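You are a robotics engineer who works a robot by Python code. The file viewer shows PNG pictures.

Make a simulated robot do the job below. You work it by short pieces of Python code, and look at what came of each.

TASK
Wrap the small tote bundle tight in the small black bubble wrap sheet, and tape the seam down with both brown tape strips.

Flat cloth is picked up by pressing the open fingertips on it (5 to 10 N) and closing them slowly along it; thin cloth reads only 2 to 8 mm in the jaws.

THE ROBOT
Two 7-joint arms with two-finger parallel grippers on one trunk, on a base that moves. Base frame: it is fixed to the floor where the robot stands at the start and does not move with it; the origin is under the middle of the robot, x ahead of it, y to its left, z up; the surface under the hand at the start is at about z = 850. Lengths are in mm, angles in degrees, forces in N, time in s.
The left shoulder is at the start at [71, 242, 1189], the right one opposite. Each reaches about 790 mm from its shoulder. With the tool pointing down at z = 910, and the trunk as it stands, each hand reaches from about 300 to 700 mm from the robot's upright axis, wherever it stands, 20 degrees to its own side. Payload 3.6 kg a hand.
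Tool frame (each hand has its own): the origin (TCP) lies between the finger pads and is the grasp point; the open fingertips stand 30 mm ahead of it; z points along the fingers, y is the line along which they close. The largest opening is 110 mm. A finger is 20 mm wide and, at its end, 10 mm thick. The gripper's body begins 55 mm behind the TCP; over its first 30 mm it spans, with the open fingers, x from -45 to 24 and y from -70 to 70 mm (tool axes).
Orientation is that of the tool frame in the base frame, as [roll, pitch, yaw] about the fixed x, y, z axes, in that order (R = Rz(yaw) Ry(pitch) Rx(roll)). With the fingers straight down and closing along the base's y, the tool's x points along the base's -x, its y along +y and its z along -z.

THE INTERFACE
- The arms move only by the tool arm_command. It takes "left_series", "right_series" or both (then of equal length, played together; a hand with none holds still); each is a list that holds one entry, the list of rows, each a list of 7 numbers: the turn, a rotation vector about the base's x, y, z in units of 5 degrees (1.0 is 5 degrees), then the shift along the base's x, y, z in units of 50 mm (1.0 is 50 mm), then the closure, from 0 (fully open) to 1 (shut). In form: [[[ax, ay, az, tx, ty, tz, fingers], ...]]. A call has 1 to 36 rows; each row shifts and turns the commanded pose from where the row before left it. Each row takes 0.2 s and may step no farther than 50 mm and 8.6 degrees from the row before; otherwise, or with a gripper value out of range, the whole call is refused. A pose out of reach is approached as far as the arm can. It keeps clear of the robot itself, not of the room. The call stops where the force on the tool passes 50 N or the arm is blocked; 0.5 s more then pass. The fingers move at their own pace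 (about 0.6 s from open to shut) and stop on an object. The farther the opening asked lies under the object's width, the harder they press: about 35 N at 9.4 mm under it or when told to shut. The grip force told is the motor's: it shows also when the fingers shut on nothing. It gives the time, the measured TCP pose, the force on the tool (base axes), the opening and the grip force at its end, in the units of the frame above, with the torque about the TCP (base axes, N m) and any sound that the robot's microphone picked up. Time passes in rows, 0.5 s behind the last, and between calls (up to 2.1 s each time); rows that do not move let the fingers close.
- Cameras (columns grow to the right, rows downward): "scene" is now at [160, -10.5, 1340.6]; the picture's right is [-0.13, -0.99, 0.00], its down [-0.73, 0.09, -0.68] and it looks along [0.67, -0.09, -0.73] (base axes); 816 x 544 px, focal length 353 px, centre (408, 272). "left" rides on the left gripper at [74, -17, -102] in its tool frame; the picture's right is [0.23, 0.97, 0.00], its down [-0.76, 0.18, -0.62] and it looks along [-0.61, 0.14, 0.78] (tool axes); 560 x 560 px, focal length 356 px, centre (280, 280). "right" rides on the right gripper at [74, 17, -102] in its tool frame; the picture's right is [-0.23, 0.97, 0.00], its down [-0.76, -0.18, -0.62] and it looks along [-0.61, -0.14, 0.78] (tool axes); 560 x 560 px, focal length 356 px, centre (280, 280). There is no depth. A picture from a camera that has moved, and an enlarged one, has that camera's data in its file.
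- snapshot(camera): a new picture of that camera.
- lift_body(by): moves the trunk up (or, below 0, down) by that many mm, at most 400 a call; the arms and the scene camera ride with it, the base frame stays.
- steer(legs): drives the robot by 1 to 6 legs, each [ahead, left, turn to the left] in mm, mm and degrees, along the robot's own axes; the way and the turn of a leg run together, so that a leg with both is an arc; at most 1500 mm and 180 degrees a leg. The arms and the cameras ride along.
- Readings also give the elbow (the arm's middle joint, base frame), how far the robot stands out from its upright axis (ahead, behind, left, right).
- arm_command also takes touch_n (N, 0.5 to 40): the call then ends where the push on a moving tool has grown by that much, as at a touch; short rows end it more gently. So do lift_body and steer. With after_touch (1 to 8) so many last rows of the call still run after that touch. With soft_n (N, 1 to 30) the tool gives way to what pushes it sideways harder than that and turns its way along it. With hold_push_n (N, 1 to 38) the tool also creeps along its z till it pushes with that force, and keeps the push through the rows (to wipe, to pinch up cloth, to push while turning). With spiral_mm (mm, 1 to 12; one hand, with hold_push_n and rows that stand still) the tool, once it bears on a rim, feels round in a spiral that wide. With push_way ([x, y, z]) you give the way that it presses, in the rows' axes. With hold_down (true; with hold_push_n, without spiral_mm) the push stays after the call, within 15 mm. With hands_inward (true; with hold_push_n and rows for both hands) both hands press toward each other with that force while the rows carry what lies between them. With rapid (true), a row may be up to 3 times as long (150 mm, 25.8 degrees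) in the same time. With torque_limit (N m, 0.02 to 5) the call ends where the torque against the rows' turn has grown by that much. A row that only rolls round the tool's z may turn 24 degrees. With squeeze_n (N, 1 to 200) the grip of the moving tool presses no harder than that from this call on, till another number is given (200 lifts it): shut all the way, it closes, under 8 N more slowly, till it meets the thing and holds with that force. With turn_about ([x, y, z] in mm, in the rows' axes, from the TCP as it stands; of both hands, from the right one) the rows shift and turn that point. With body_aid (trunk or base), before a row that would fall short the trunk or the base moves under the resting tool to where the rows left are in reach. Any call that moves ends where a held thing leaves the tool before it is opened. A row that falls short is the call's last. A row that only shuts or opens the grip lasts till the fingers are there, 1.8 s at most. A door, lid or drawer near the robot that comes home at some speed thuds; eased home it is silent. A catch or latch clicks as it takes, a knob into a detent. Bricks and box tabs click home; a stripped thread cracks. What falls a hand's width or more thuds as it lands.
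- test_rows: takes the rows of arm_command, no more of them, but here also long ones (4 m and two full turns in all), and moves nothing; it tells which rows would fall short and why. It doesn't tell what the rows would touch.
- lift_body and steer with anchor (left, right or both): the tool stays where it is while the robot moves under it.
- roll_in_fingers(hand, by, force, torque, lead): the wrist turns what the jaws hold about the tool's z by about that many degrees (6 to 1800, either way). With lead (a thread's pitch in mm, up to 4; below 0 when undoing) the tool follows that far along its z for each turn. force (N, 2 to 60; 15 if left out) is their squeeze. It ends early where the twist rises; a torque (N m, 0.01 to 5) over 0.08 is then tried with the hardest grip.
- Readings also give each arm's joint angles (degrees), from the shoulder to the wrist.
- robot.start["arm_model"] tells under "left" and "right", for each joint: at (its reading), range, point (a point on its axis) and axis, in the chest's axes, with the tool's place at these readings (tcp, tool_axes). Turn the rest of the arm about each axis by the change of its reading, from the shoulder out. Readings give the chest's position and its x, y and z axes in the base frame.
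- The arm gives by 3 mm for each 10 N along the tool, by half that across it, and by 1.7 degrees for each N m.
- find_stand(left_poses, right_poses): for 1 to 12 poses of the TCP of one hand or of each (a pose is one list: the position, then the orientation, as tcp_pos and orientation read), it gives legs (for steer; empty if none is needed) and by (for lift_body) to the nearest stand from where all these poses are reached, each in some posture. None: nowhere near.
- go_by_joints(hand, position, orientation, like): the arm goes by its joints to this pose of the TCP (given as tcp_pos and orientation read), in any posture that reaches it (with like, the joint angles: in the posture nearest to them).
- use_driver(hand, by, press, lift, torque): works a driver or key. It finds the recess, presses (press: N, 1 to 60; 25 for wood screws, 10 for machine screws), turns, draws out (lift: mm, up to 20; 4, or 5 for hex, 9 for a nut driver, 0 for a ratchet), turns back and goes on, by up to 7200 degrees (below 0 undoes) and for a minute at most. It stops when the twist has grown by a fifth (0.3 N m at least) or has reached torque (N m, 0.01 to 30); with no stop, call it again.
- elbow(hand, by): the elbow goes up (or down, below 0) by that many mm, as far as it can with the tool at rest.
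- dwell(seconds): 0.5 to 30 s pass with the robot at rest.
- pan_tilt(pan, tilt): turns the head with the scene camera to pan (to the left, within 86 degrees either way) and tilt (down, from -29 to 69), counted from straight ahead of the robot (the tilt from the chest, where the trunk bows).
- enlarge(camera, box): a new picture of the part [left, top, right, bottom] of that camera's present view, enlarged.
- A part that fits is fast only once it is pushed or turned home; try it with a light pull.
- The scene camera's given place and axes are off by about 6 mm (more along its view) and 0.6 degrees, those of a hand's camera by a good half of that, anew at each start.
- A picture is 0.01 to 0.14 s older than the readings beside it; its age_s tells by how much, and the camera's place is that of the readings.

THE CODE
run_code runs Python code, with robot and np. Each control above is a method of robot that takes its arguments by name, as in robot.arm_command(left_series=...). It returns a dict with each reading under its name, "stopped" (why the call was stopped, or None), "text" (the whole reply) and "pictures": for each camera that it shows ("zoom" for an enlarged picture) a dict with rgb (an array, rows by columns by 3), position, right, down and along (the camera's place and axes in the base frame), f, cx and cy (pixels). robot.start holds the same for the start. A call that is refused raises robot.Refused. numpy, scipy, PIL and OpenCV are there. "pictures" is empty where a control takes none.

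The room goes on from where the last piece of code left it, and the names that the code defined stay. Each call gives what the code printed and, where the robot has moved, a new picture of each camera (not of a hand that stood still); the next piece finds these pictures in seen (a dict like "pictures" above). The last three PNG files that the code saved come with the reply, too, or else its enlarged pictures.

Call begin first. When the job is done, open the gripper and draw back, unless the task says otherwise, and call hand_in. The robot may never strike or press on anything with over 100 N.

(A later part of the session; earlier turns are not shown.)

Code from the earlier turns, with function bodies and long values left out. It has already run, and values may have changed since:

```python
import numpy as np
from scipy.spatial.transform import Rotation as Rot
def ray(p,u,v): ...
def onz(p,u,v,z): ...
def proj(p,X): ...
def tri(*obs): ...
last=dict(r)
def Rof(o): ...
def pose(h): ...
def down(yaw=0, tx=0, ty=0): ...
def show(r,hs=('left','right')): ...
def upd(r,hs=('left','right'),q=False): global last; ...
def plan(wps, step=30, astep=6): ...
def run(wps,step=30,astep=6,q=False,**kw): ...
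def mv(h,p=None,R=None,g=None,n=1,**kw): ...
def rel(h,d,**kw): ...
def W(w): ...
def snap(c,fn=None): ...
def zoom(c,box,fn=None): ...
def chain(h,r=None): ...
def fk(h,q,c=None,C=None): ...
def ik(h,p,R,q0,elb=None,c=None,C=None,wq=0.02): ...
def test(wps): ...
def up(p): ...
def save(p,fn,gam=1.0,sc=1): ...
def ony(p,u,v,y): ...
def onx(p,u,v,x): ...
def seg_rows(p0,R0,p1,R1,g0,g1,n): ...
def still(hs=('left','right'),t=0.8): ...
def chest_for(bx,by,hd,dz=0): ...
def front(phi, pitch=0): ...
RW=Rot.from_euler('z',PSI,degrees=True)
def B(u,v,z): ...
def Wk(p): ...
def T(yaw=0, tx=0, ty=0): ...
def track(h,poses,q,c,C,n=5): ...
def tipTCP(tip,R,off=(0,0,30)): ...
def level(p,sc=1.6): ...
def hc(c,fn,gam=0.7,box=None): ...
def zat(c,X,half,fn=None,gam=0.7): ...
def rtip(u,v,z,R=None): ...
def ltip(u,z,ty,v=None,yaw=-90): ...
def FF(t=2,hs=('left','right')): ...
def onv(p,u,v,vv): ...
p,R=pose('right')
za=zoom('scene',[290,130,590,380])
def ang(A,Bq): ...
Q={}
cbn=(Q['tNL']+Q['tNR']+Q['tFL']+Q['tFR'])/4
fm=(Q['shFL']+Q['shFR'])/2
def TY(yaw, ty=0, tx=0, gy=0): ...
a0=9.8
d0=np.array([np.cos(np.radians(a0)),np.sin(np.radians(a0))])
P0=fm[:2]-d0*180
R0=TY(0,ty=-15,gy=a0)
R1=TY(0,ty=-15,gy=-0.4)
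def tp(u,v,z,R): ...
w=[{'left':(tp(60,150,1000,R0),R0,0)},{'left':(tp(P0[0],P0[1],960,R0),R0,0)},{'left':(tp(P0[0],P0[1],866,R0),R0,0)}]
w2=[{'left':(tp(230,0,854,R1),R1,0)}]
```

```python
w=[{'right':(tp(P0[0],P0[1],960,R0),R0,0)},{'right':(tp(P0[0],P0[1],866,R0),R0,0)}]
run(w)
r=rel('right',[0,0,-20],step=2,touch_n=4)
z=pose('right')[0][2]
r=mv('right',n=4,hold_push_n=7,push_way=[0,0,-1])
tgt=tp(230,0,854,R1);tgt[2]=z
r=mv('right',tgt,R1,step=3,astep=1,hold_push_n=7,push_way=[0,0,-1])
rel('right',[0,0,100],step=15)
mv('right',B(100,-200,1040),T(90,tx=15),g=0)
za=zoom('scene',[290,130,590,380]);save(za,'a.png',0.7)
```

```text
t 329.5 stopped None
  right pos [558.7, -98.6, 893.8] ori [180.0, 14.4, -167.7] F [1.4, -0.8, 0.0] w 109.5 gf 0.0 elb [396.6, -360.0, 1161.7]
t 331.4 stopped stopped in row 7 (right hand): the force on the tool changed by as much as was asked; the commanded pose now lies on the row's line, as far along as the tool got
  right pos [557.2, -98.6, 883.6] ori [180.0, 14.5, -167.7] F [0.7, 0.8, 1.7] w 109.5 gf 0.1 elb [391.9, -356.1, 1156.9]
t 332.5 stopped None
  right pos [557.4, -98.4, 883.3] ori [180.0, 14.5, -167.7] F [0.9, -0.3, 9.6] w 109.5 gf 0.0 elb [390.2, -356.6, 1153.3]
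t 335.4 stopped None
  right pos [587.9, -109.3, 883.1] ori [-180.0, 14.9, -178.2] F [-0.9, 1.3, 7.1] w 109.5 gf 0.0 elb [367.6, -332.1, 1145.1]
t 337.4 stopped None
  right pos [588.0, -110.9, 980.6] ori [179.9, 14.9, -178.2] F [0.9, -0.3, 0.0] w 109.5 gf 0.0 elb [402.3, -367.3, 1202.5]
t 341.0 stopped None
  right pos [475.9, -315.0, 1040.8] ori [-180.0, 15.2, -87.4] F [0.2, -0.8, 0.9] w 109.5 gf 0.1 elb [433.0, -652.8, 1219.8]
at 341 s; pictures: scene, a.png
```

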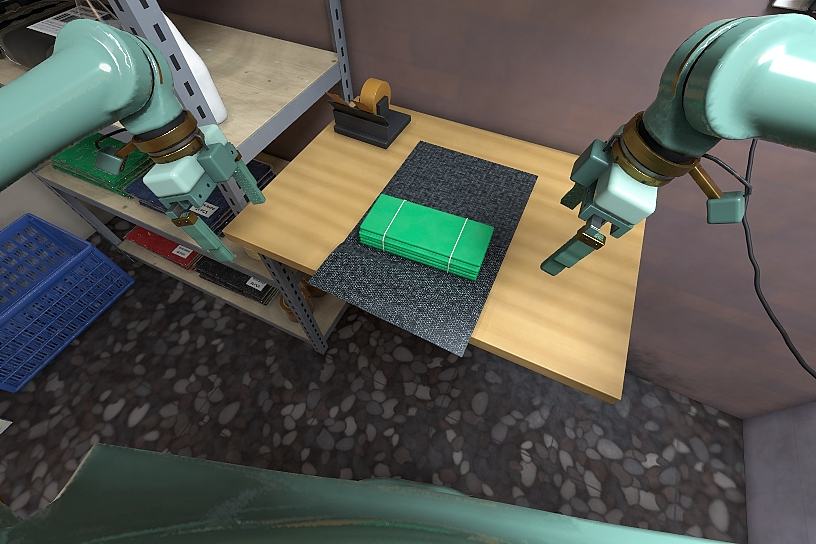

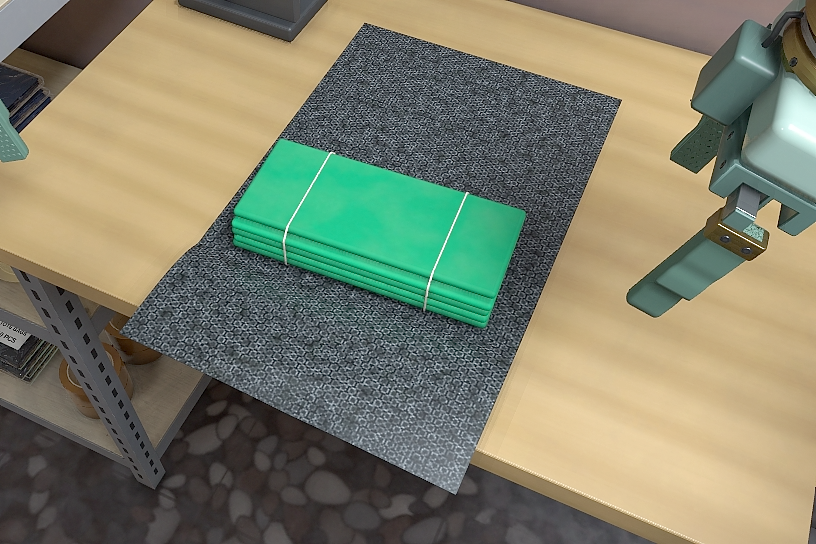

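```python
Q={}
for n,a,z in [('shFL',(365,23),851),('shFR',(622,100),851),('shL',(226,208),851),('shR',(540,296),851),('shNL',(120,331),858),('shNR',(456,493),854),('tNL',(233,211),900),('tNR',(496,294),900),('tFL',(279,138),900),('tFR',(526,211),900)]: Q[n]=Wk(onz(za,*a,z));print(n,Q[n])
print('sheet',ang(Q['shL'],Q['shFL']),ang(Q['shR'],Q['shFR']),ang(Q['shFR'],Q['shFL'])-90,'bundle',ang(Q['tNR'],Q['tNL'])-90,ang(Q['tFR'],Q['tFL'])-90)
cbn=(Q['tNL']+Q['tNR']+Q['tFL']+Q['tFR'])/4;fm=(Q['shFL']+Q['shFR'])/2;print(cbn,fm,np.linalg.norm((fm-cbn)[:2]),ang(cbn,fm))
w=[{'right':(B(cbn[0],cbn[1],978),T(93),0)}]
if test(w): run(w,step=20)
b6=up(snap('right'));save(b6,'a.png',0.8,2)
```

```text
shFL [410.3 140.  851. ]
shFR [ 407.8 -137.6  851. ]
shL [119.1 142.  851. ]
shR [ 146.7 -134.9  851. ]
shNL [-30.5 148.6 858. ]
shNR [ -39.3 -132.   854. ]
tNL [ 83.7 108.2 900. ]
tNR [  96.8 -105.8  900. ]
tFL [171.9 113.8 900. ]
tFR [ 183.4 -101.   900. ]
sheet -0.39 -0.6 -0.5100000000000051 bundle 3.5 3.0900000000000034
[133.9   3.8 900. ] [409.    1.2 851. ] 275.10202613910167 -0.53
t 343.6 stopped None
  right pos [499.6, -110.7, 976.2] ori [-179.8, -0.1, -85.0] F [0.7, -0.6, 0.2] w 109.5 gf 0.1 elb [416.3, -384.3, 1198.8]
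at 344 s; pictures: scene, right, a.png
```

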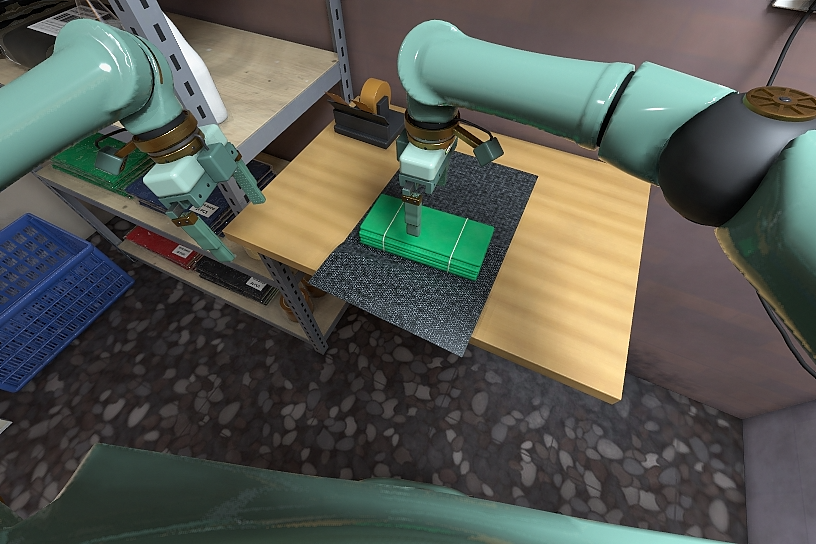

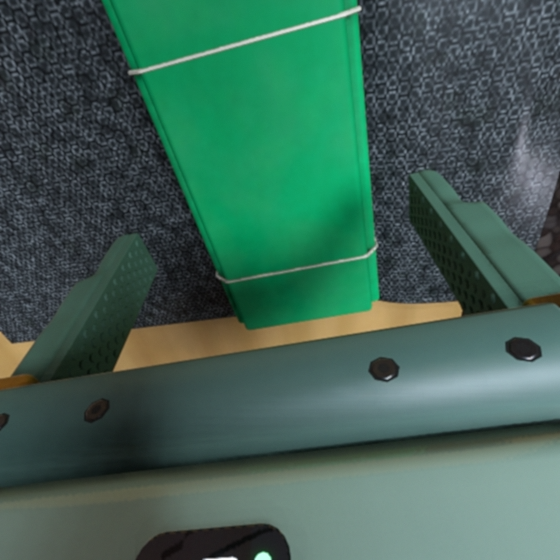

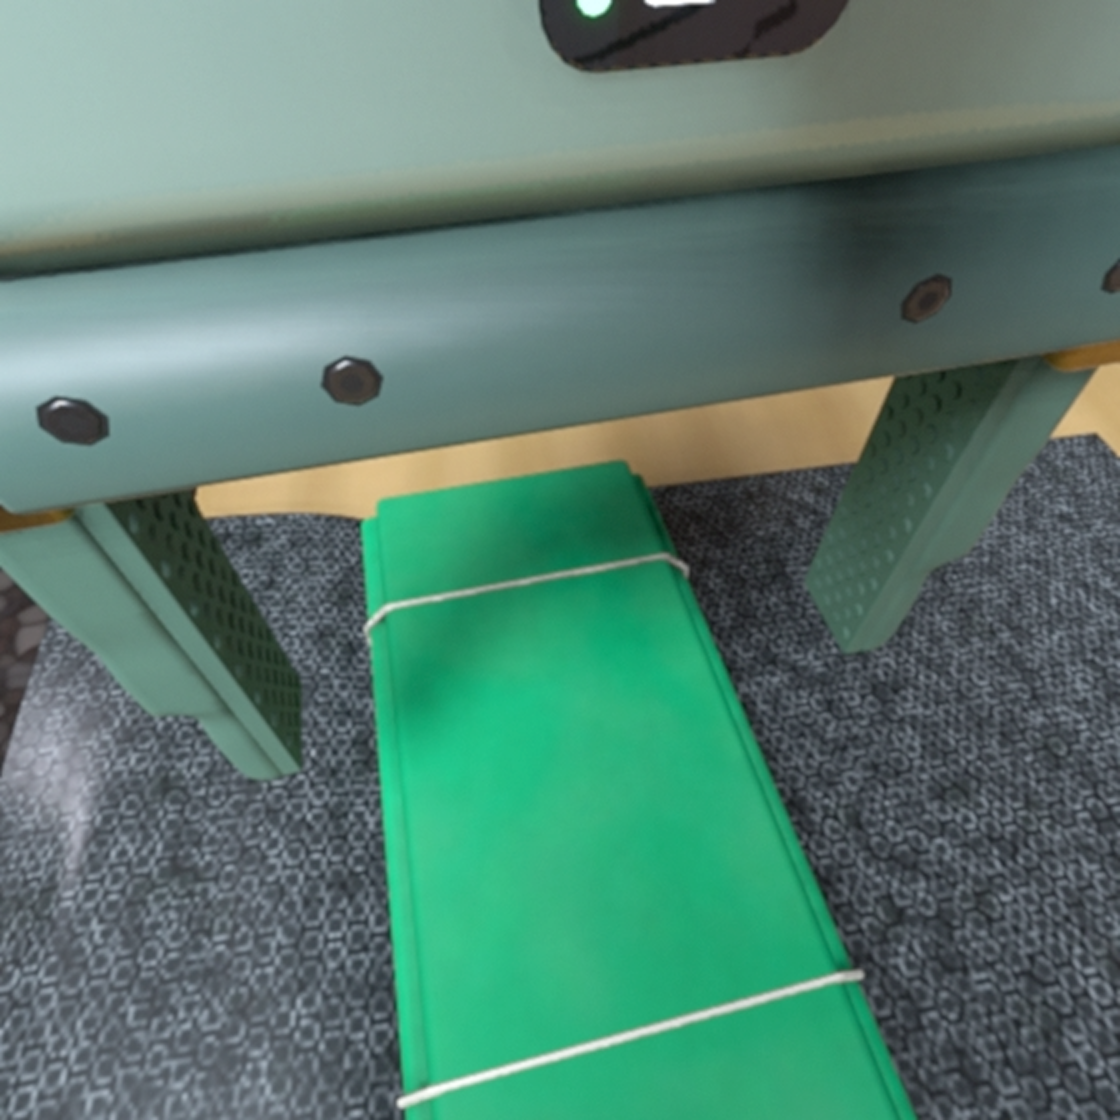

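```python
p,R=pose('right')
mv('right',p+[0,0,-38],T(93.3),step=10,q=True)
r=mv('right',[p[0],p[1],890],T(93.3),step=5,touch_n=5)
mv('right',g=W(76),n=4)
still(('right',),1.0)
rel('right',[0,0,14],step=5,q=True)
mv('right',B(107,2.5,903),T(89.5),step=5,astep=1)
mv('right',B(107,2.5,903),T(89.5),q=True)
r=mv('right',B(107,2.5,887),T(89.5),step=1.5,touch_n=3)
mv('right',g=0,n=9)
still(('right',),1.0)
rel('right',[0,0,80],step=10,q=True)
mv('right',B(100,-200,1040),T(90,tx=15),g=0)
za=zoom('scene',[290,130,590,380]);save(za,'a.png',0.7)
```

```text
t 347.4 stopped None
  right pos [498.9, -109.1, 888.6] ori [179.8, 0.1, -84.6] F [-1.1, -1.1, 0.5] w 109.5 gf 0.1 elb [399.7, -371.5, 1148.8]
t 349.2 stopped None
  right pos [498.7, -108.7, 889.1] ori [179.8, -0.1, -84.7] F [0.3, 0.0, 0.0] w 78.5 gf 8.5 elb [397.4, -371.8, 1148.1]
t 350.2 stopped None
  right pos [498.7, -108.7, 889.1] ori [179.8, -0.1, -84.7] F [0.1, -0.1, -0.6] w 77.8 gf 8.1 elb [397.4, -371.8, 1148.1]
t 352.8 stopped None
  right pos [472.8, -114.3, 901.9] ori [-180.0, -0.1, -87.9] F [0.4, 0.3, -0.7] w 77.8 gf 8.0 elb [413.2, -386.8, 1160.9]
t 356.3 stopped stopped in row 12 (right hand): the force on the tool changed by as much as was asked; the commanded pose now lies on the row's line, as far along as the tool got
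  right pos [475.2, -111.4, 889.3] ori [-179.9, 0.0, -88.2] F [-0.3, 0.0, 0.0] w 77.9 gf 7.0 elb [407.3, -384.9, 1149.3]
t 358.4 stopped None
  right pos [474.7, -111.9, 889.2] ori [-179.7, 0.1, -88.3] F [0.6, -0.3, -0.4] w 109.9 gf 0.1 elb [409.1, -384.1, 1151.1]
t 359.4 stopped None
  right pos [474.9, -111.1, 888.1] ori [-179.8, 0.1, -88.3] F [-0.1, 0.0, -0.4] w 109.9 gf 0.1 elb [409.1, -384.1, 1151.1]
t 363.6 stopped None
  right pos [474.1, -317.1, 1041.3] ori [179.9, 15.1, -87.8] F [-0.2, 0.6, 0.1] w 109.9 gf 0.0 elb [429.4, -652.2, 1221.4]
at 364 s; pictures: scene, right, a.png
```

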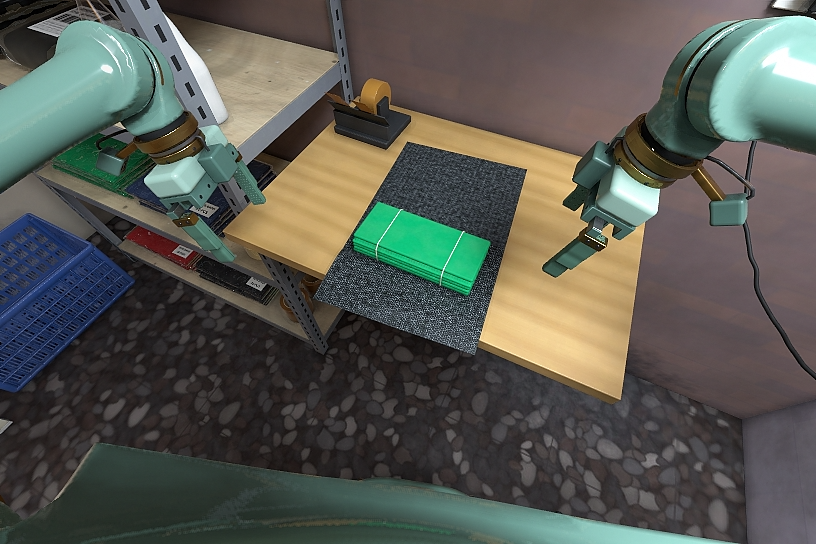

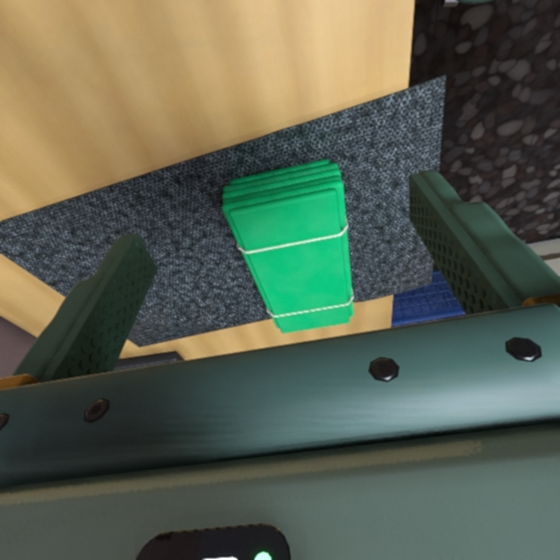

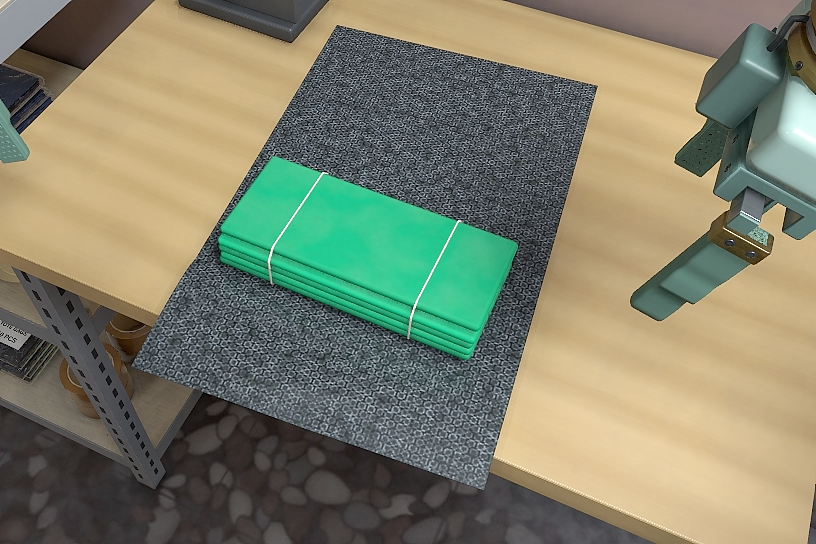

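```python
def meas(za,L):
    global Q,cbn,fm
    Q={}
    for n,a,z in L: Q[n]=Wk(onz(za,*a,z))
    print({k:v[:2].round(1).tolist() for k,v in Q.items()})
    print('sheet',ang(Q['shL'],Q['shFL']),ang(Q['shR'],Q['shFR']),ang(Q['shFR'],Q['shFL'])-90,'bundle',ang(Q['tNR'],Q['tNL'])-90,ang(Q['tFR'],Q['tFL'])-90)
    cbn=(Q['tNL']+Q['tNR']+Q['tFL']+Q['tFR'])/4;fm=(Q['shFL']+Q['shFR'])/2;print(cbn,fm,np.linalg.norm((fm-cbn)[:2]),ang(cbn,fm))
meas(za,[('shFL',(337,26),851),('shFR',(597,86),851),('shL',(228,205),851),('shR',(527,338),851),('shNL',(131,365),855),('shNR',(484,490),853),('tNL',(219,229),900),('tNR',(479,332),900),('tFL',(273,156),900),('tFR',(519,242),900)])
```

```text
{'shFL': [393.9, 166.0], 'shFR': [418.9, -109.6], 'shL': [123.4, 143.3], 'shR': [104.3, -137.2], 'shNL': [-51.0, 126.4], 'shNR': [-28.4, -148.3], 'tNL': [63.4, 109.9], 'tNR': [60.8, -105.2], 'tFL': [151.5, 109.4], 'tFR': [151.7, -105.3]}
sheet 4.8 5.01 5.189999999999998 bundle -0.6899999999999977 0.04000000000000625
[106.9   2.2 900. ] [406.4  28.2 851. ] 300.66439217279355 4.96
at 364 s; pictures: none, as the robot has not moved
```

```python
Rg=TY(-90,ty=-65,gy=5)
d5=np.array([np.cos(np.radians(5)),np.sin(np.radians(5))]);e0=np.array([-40.3,-4.0])+d5*18
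pg=tipTCP(B(e0[0],e0[1],852),Rg)
pre=pg-Rg.apply([0,0,42])+[0,0,-14]
w=[{'left':(B(-20,120,1020),T(-80),W(36))},{'left':(B(0,20,1000),T(-90,ty=-15),None)},{'left':(B(-75,0,935),T(-90,ty=-55),None)},{'left':(pre,Rg,None)}]
if test(w+[{'left':(pg,Rg,None)}]): run(w)
mv('left',pg+[0,0,-4],Rg,step=6,q=True)
mv('left',pg,Rg,step=3)
w=[{'right':(B(107,2.5,978),T(90),0)}]
if test(w): run(w,step=20)
hc('left','a.png');b6=up(snap('right'));save(b6,'b.png',0.8,2)
```

```text
t 367.7 stopped None
  left pos [278.7, -132.9, 868.7] ori [115.3, 0.1, 97.5] F [0.6, -0.1, 1.5] w 35.8 gf 0.0 elb [28.3, 119.2, 985.0]
t 370.2 stopped None
  left pos [316.5, -124.0, 863.2] ori [115.2, 0.1, 96.9] F [0.0, 0.2, -0.3] w 35.8 gf 0.1 elb [52.7, 123.2, 994.3]
t 372.9 stopped None
  right pos [474.8, -112.0, 977.1] ori [180.0, 0.1, -87.4] F [0.1, -0.5, 0.3] w 109.9 gf 0.0 elb [417.1, -394.5, 1204.9]
at 373 s; pictures: scene, right, left, a.png, b.png
```

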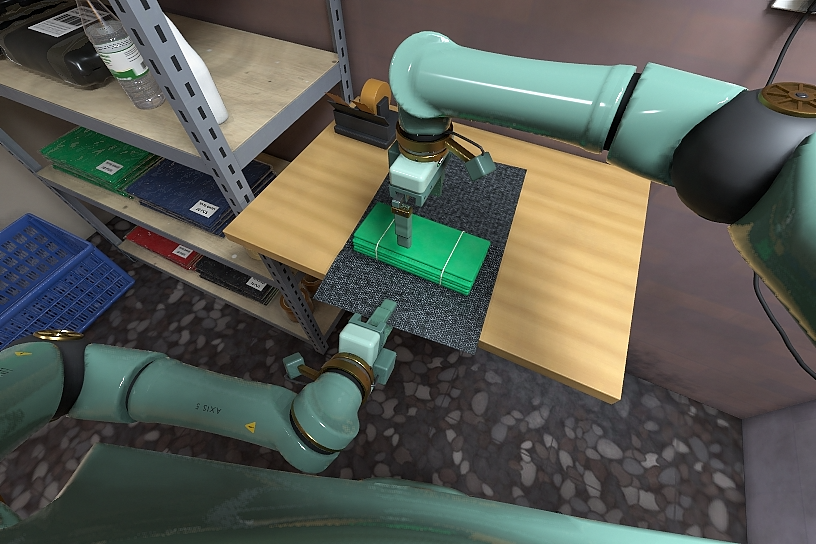

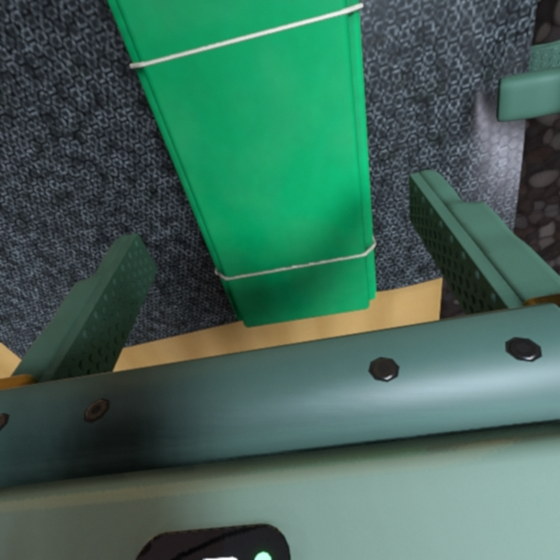

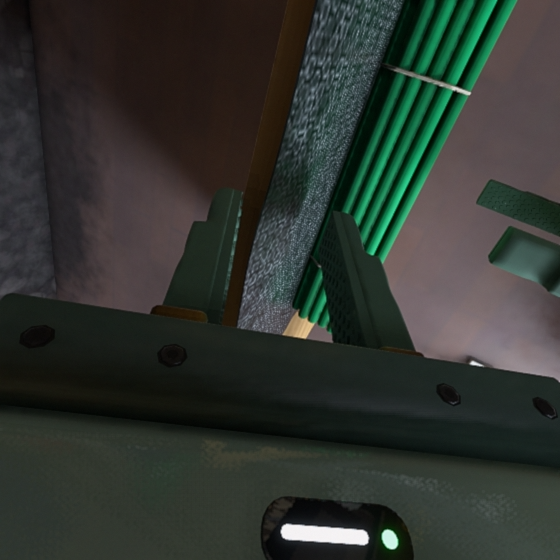

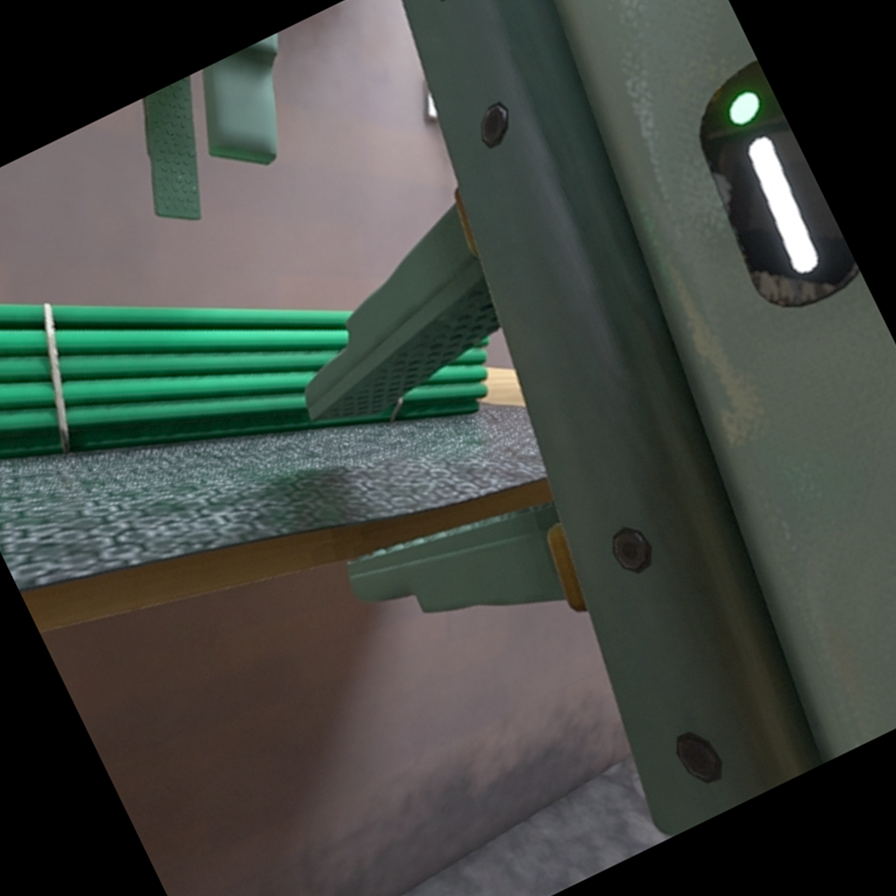

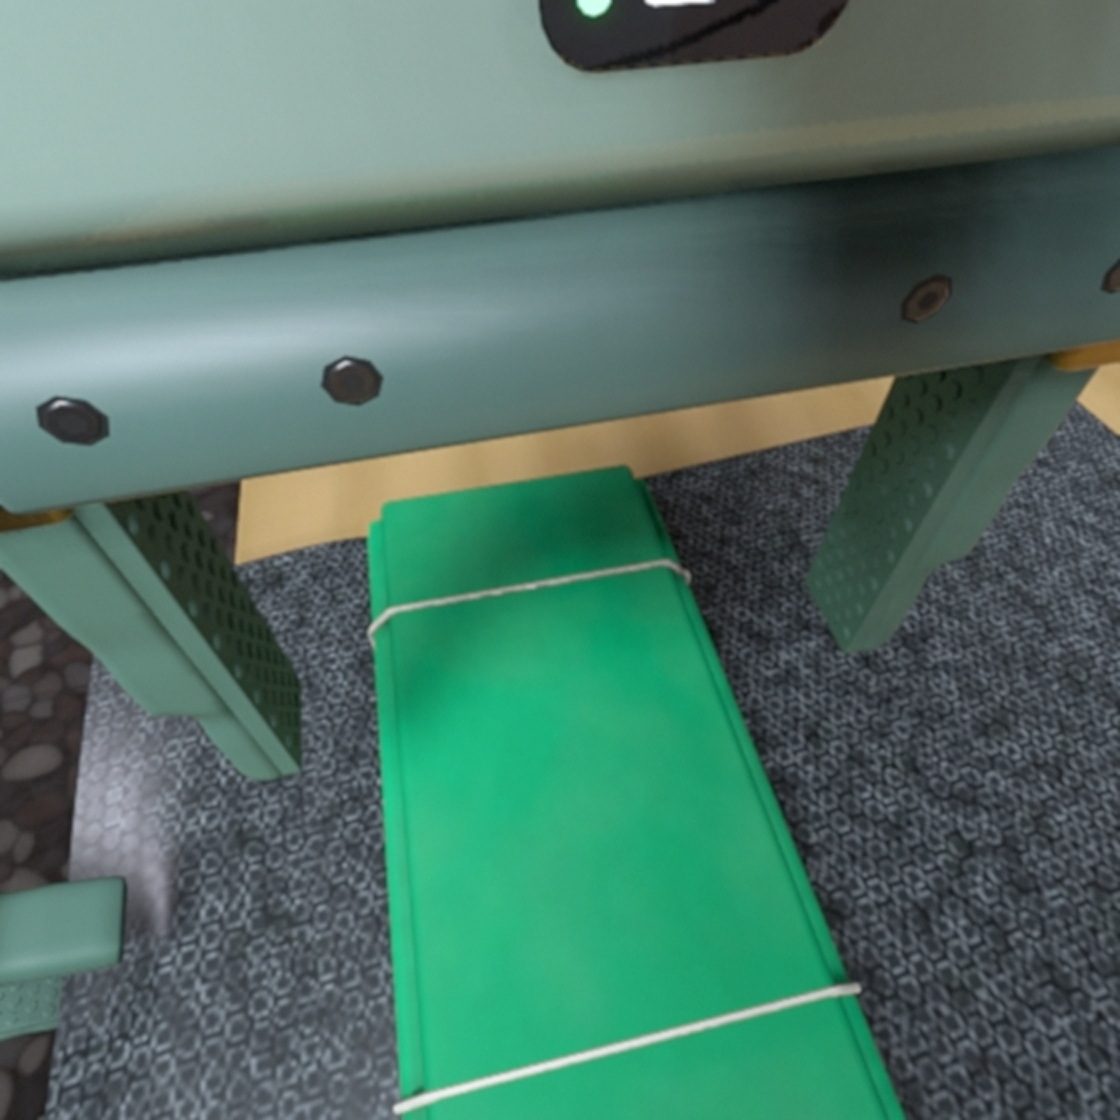

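```python
mv('left',g=1.0,n=6)
p,R=pose('right');p=p+RW.apply([1,0,0])
mv('right',p+[0,0,-38],T(90),step=10,q=True)
r=mv('right',[p[0],p[1],890],T(90),step=5,touch_n=5)
mv('right',g=W(74),n=4)
still(('right',),1.0)
rel('right',[0,0,35],step=5,q=True)
run([{'left':ltip(-19,854,-72,v=6)}],step=2,astep=1)
FF(1)
za=zoom('scene',[290,130,590,380]);save(za,'a.png',0.7)
```

```text
t 375.3 stopped None
  left pos [316.9, -124.1, 865.5] ori [114.8, 0.0, 97.1] F [0.5, -0.3, 0.7] w 2.0 gf 34.8 elb [51.0, 123.7, 996.0]
t 379.1 stopped None
  right pos [474.4, -113.2, 888.3] ori [179.8, -0.1, -87.7] F [-0.4, -0.6, -0.2] w 109.9 gf 0.1 elb [406.3, -383.1, 1148.0]
t 381.3 stopped None
  right pos [474.4, -113.1, 888.4] ori [179.9, -0.2, -87.5] F [-0.2, -0.8, 1.8] w 76.7 gf 9.6 elb [406.9, -385.2, 1148.3]
t 382.4 stopped None
  right pos [474.4, -113.2, 888.4] ori [179.9, -0.2, -87.5] F [0.5, 0.4, 1.6] w 76.7 gf 9.0 elb [406.9, -385.2, 1148.3]
t 386.2 stopped None
  left pos [317.3, -117.3, 863.1] ori [108.7, 0.0, 92.5] F [0.6, 0.7, -0.7] w 2.0 gf 35.0 elb [50.4, 140.5, 1007.4]
  left tip [-20.5   4.8 853.5] F [-0.1  0.9 -1. ] w 2.0 gf 34.3 |  right tip [109.    3.1 893.1] F [ 0.9 -1.  -1.4] w 76.6 gf 8.8 |
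at 387 s; pictures: scene, right, left, a.png
```

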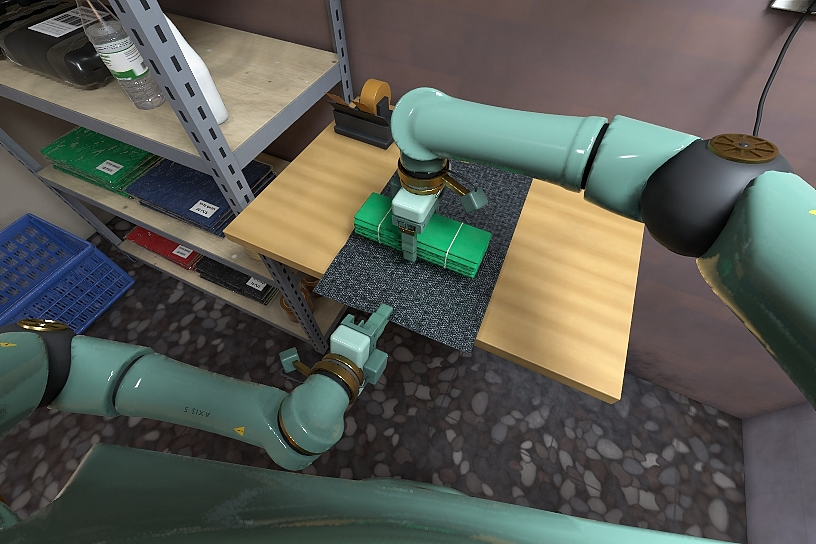

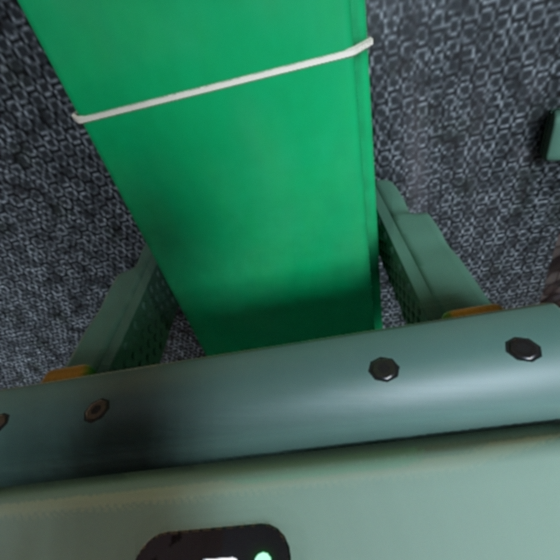

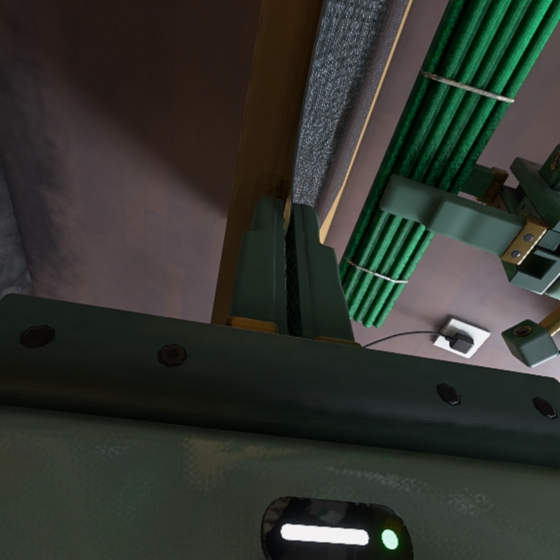

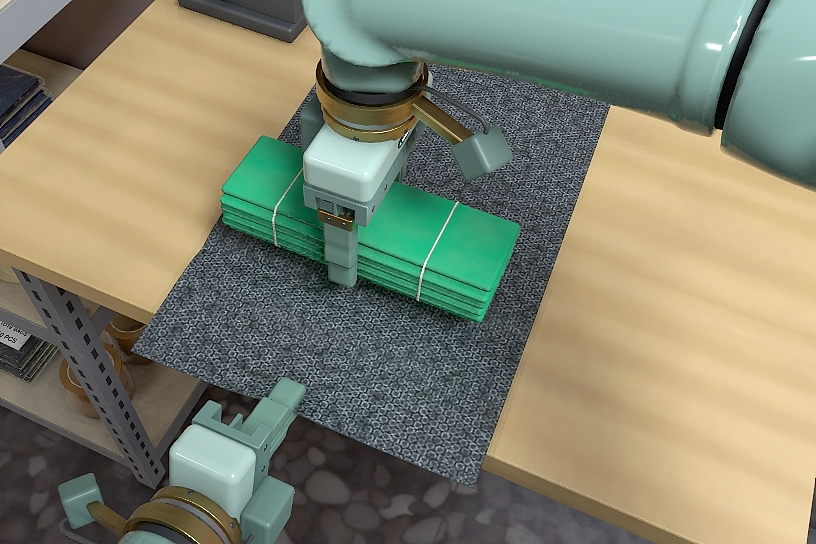

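```python
P=[Wk(onz(za,*a,z)) for a,z in [((609,107),851),((545,290),851),((486,455),851),((474,487),851),((132,350),852),((313,90),851),((279,138),851)]]
print(np.array(P));print(ang(P[1],P[0]),ang(P[2],P[0]),ang(P[3],P[4])-90,ang(P[4],P[5]))
T_=[Wk(onz(za,*a,935)) for a in [(221,188),(494,291),(262,135),(522,224)]];print(np.array(T_),ang(T_[1],T_[0])-90,ang(T_[3],T_[2])-90)
```

```text
[[ 394.  -128.7  851. ]
 [ 155.  -136.9  851. ]
 [  -2.4 -141.4  851. ]
 [ -28.5 -141.8  851. ]
 [ -38.3  134.6  852. ]
 [ 291.8  143.2  851. ]
 [ 217.3  141.9  851. ]]
1.95 1.83 2.030000000000001 1.5
[[  75.3  109.6  935. ]
 [  73.3 -106.4  935. ]
 [ 138.3  109.   935. ]
 [ 138.7 -105.2  935. ]] -0.5300000000000011 0.09000000000000341
at 387 s; pictures: none, as the robot has not moved
```

```python
Rg=TY(-90,ty=-72,gy=-2.2)
mv('left',tipTCP(B(-20,8,854),Rg),Rg,step=1,astep=0.5)
FF(1)
za=zoom('scene',[290,130,590,380]);save(za,'a.png',0.7)
```

```text
t 388.8 stopped None
  left pos [321.7, -111.0, 863.0] ori [107.9, 0.0, 89.8] F [-0.8, -0.6, 0.5] w 2.0 gf 34.7 elb [50.8, 149.9, 1019.9]
  left tip [-15.7   9.6 853.8] F [0.4 0.4 0.2] w 2.0 gf 34.7 |  right tip [109.    3.1 893.1] F [-0.4 -0.1 -2.2] w 76.6 gf 9.2 |
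at 390 s; pictures: scene, left, a.png
```

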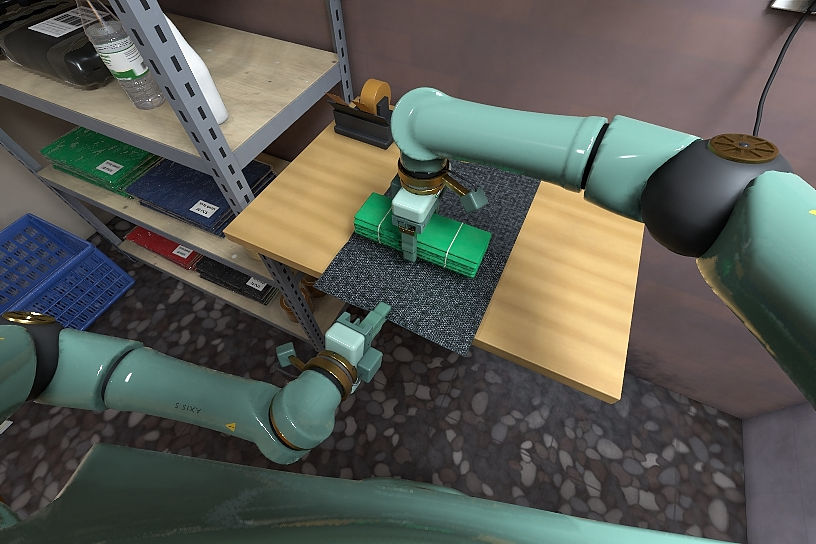

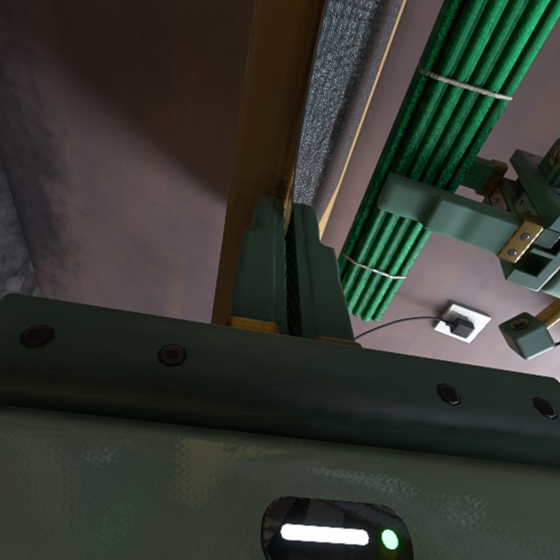

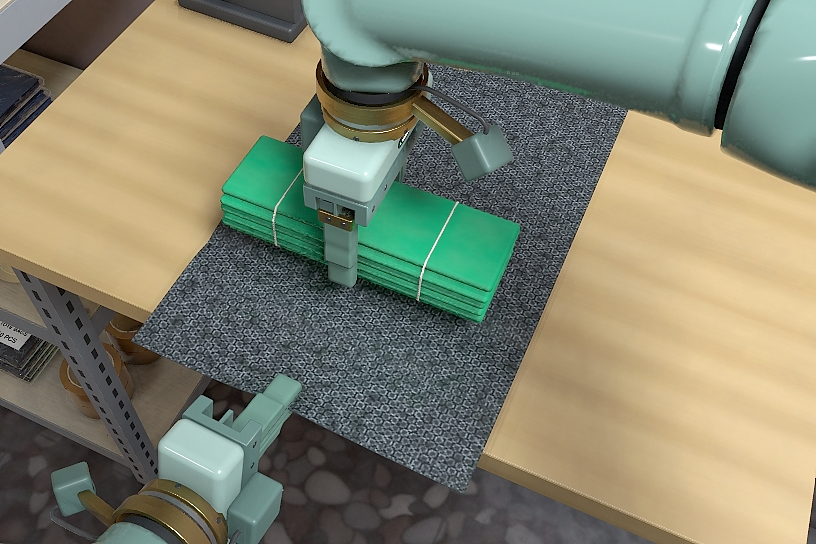

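```python
P=[Wk(onz(za,*a,z)) for a,z in [((628,112),851),((550,290),851),((481,454),851),((465,492),851),((133,341),852),((318,93),851),((286,139),851)]]
print(np.array(P));ys=[ang(P[1],P[0]),ang(P[2],P[0]),ang(P[3],P[4])-90,ang(P[4],P[5])];print(ys)
ysh=float(np.mean(ys));nm=(P[3]+P[4])/2;ct=nm[:2]+146*np.array([np.cos(np.radians(ysh)),np.sin(np.radians(ysh))])+[2.6,1.4];print(ysh,nm,ct)
Rp=T(90.2+ysh)
mv('right',B(ct[0],ct[1],905),Rp,step=5,astep=1)
mv('right',B(ct[0],ct[1],900),Rp,step=5,astep=1)
r=mv('right',B(ct[0],ct[1],887),Rp,step=1.5,touch_n=3)
mv('right',g=0,n=9)
still(('right',),1.0)
rel('right',[0,0,80],step=10,q=True)
mv('right',B(100,-200,1040),T(90,tx=15),g=0)
za=zoom('scene',[290,130,590,380]);save(za,'a.png',0.7)
```

```text
[[ 394.9 -147.2  851. ]
 [ 156.8 -140.6  851. ]
 [  -3.2 -137.9  851. ]
 [ -34.6 -137.4  851. ]
 [ -31.2  138.5  852. ]
 [ 290.   136.7  851. ]
 [ 219.   135.3  851. ]]
[-1.59, -1.33, -0.7199999999999989, -0.31]
-0.9874999999999997 [-32.9   0.5 851.5] [115.7  -0.6]
t 391.1 stopped None
  right pos [481.3, -115.1, 906.5] ori [-179.7, -0.1, -88.6] F [-0.6, -0.7, -1.9] w 76.6 gf 9.1 elb [413.8, -389.4, 1160.4]
t 391.7 stopped None
  right pos [482.4, -115.9, 900.2] ori [-180.0, 0.3, -88.5] F [0.4, -0.1, -1.2] w 76.6 gf 9.1 elb [412.3, -394.2, 1155.9]
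t 394.2 stopped stopped in row 9 (right hand): the force on the tool changed by as much as was asked; the commanded pose now lies on the row's line, as far along as the tool got
  right pos [480.8, -116.1, 888.6] ori [-180.0, -0.1, -88.3] F [0.0, 0.2, -1.5] w 76.6 gf 8.9 elb [404.3, -388.6, 1151.7]
t 396.2 stopped None
  right pos [481.0, -116.1, 888.3] ori [179.8, -0.3, -88.3] F [0.1, -0.4, -0.5] w 110.2 gf 0.1 elb [405.1, -386.9, 1152.6]
t 397.2 stopped None
  right pos [481.1, -116.2, 888.4] ori [179.8, -0.3, -88.3] F [0.1, -0.4, -0.9] w 110.2 gf 0.1 elb [405.1, -386.9, 1152.6]
t 401.3 stopped None
  right pos [477.1, -316.1, 1039.7] ori [-179.7, 15.5, -87.7] F [-0.2, 0.4, -1.2] w 110.2 gf 0.0 elb [431.9, -651.2, 1214.8]
at 401 s; pictures: scene, right, a.png
```

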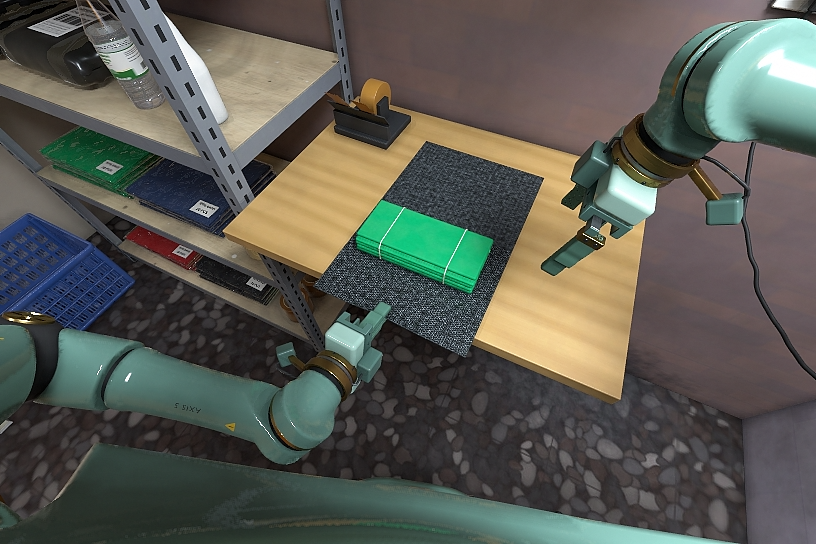

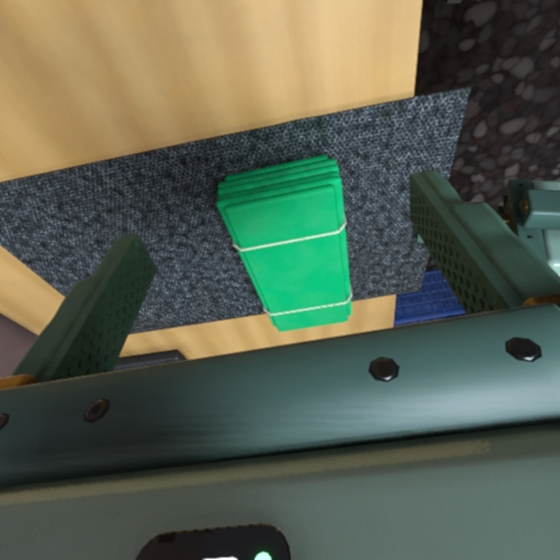

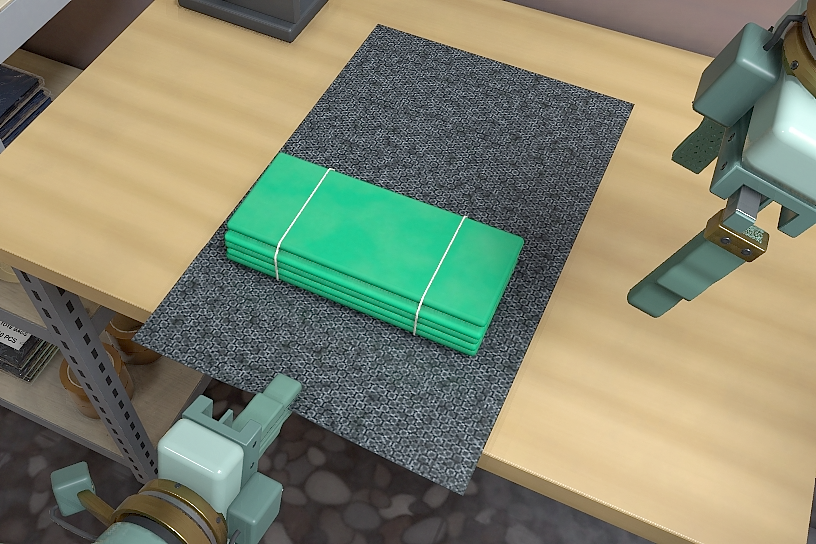

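```python
meas(za,[('shFL',(378,24),851),('shFR',(634,104),851),('shL',(287,143),851),('shR',(481,454),851),('shNL',(133,341),852),('shNR',(464,495),851),('tNL',(226,223),900),('tNR',(485,329),900),('tFL',(280,152),900),('tFR',(524,239),900)])
p,R=pose('left');print(Wk(p+R.apply([0,0,30])))
```

```text
{'shFL': [415.7, 127.4], 'shFR': [408.2, -149.6], 'shL': [214.2, 131.8], 'shR': [-3.4, -137.8], 'shNL': [-31.4, 138.3], 'shNR': [-37.1, -137.4], 'tNL': [70.8, 107.6], 'tNR': [64.8, -108.6], 'tFL': [158.0, 105.9], 'tFR': [155.9, -108.3]}
sheet -1.23 -1.64 -1.5600000000000023 bundle -1.6099999999999994 -0.5499999999999972
[112.4  -0.9 900. ] [412.  -11.1 851. ] 299.7515304782575 -1.96
[-15.8   9.5 853.9]
at 401 s; pictures: none, as the robot has not moved
```

```python
def rfar(u,v,z,w,tau,lean=45):
    # pose that puts the far finger's tip corner at (u,v,z)
    R=T(90,tx=lean,ty=tau);return (tipTCP(B(u,v,z),R,(9,-(w/2+8),29)),R,W(w))
def rcon(w=None):
    p,R=pose('right');w=last['right_grip_width'] if w is None else w
    return Wk(p+R.apply((9,-(w/2+8),29))),Wk(p+R.apply((9,(w/2+8),29)))
w=[{'right':rfar(151,-40,990,0,15)},{'right':rfar(151,-26,912,0,22)}]
if test(w):
    run(w)
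    r=rel('right',[0,0,-16],step=1.5,touch_n=4)
    r=mv('right',n=5,hold_push_n=8,push_way=[0,0,-1])
    print(rcon());FF(1)
    VL=9
    w=[{'left':ltip(-8,880,-58)},{'left':ltip(12,906,-42)},{'left':ltip(38,924,-22)},{'left':ltip(60,930,-5)},{'left':ltip(74,927,6)}]
    if test(w): run(w,step=6,astep=3)
    FF(1)
hc('left','a.png');hc('right','b.png');zat('scene',B(100,0,880),110,'c.png');
```

```text
t 403.7 stopped None
  right pos [520.6, -155.1, 942.5] ori [150.2, 40.6, -108.0] F [0.4, 0.7, -0.3] w 0.0 gf 25.5 elb [425.8, -532.2, 1096.2]
t 406.4 stopped stopped in row 11 (right hand): the force on the tool changed by as much as was asked; the commanded pose now lies on the row's line, as far along as the tool got
  right pos [520.5, -154.2, 929.0] ori [150.2, 40.7, -108.0] F [-1.0, 0.8, 2.3] w 0.0 gf 25.5 elb [423.4, -531.1, 1092.7]
t 407.5 stopped None
  right pos [520.2, -154.0, 928.8] ori [150.2, 41.1, -108.0] F [-2.4, 0.0, 7.3] w 0.0 gf 25.2 elb [426.0, -531.8, 1088.6]
(array([149.7, -26.1, 900.9]), array([134.8, -26.2, 906.9]))
  left tip [-16.    9.4 854.1] F [ 0.8 -1.3 -0.4] w 2.0 gf 35.1 |  right tip [144.2 -18.8 909.2] F [-1.3  0.9  7.5] w 0.0 gf 25.2 |
t 415.1 stopped None
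  left pos [440.4, -109.8, 957.1] ori [-173.9, 0.3, 92.5] F [0.2, 0.5, -0.2] w 2.0 gf 34.9 elb [238.1, 74.1, 1139.9]
  left tip [ 71.1   7.1 927.4] F [ 0.3 -1.  -0.7] w 2.0 gf 34.9 |  right tip [144.  -18.8 909.3] F [-1.3  0.4  8.3] w 0.0 gf 25.4 |
at 416 s; pictures: scene, right, left, a.png, b.png, c.png
```

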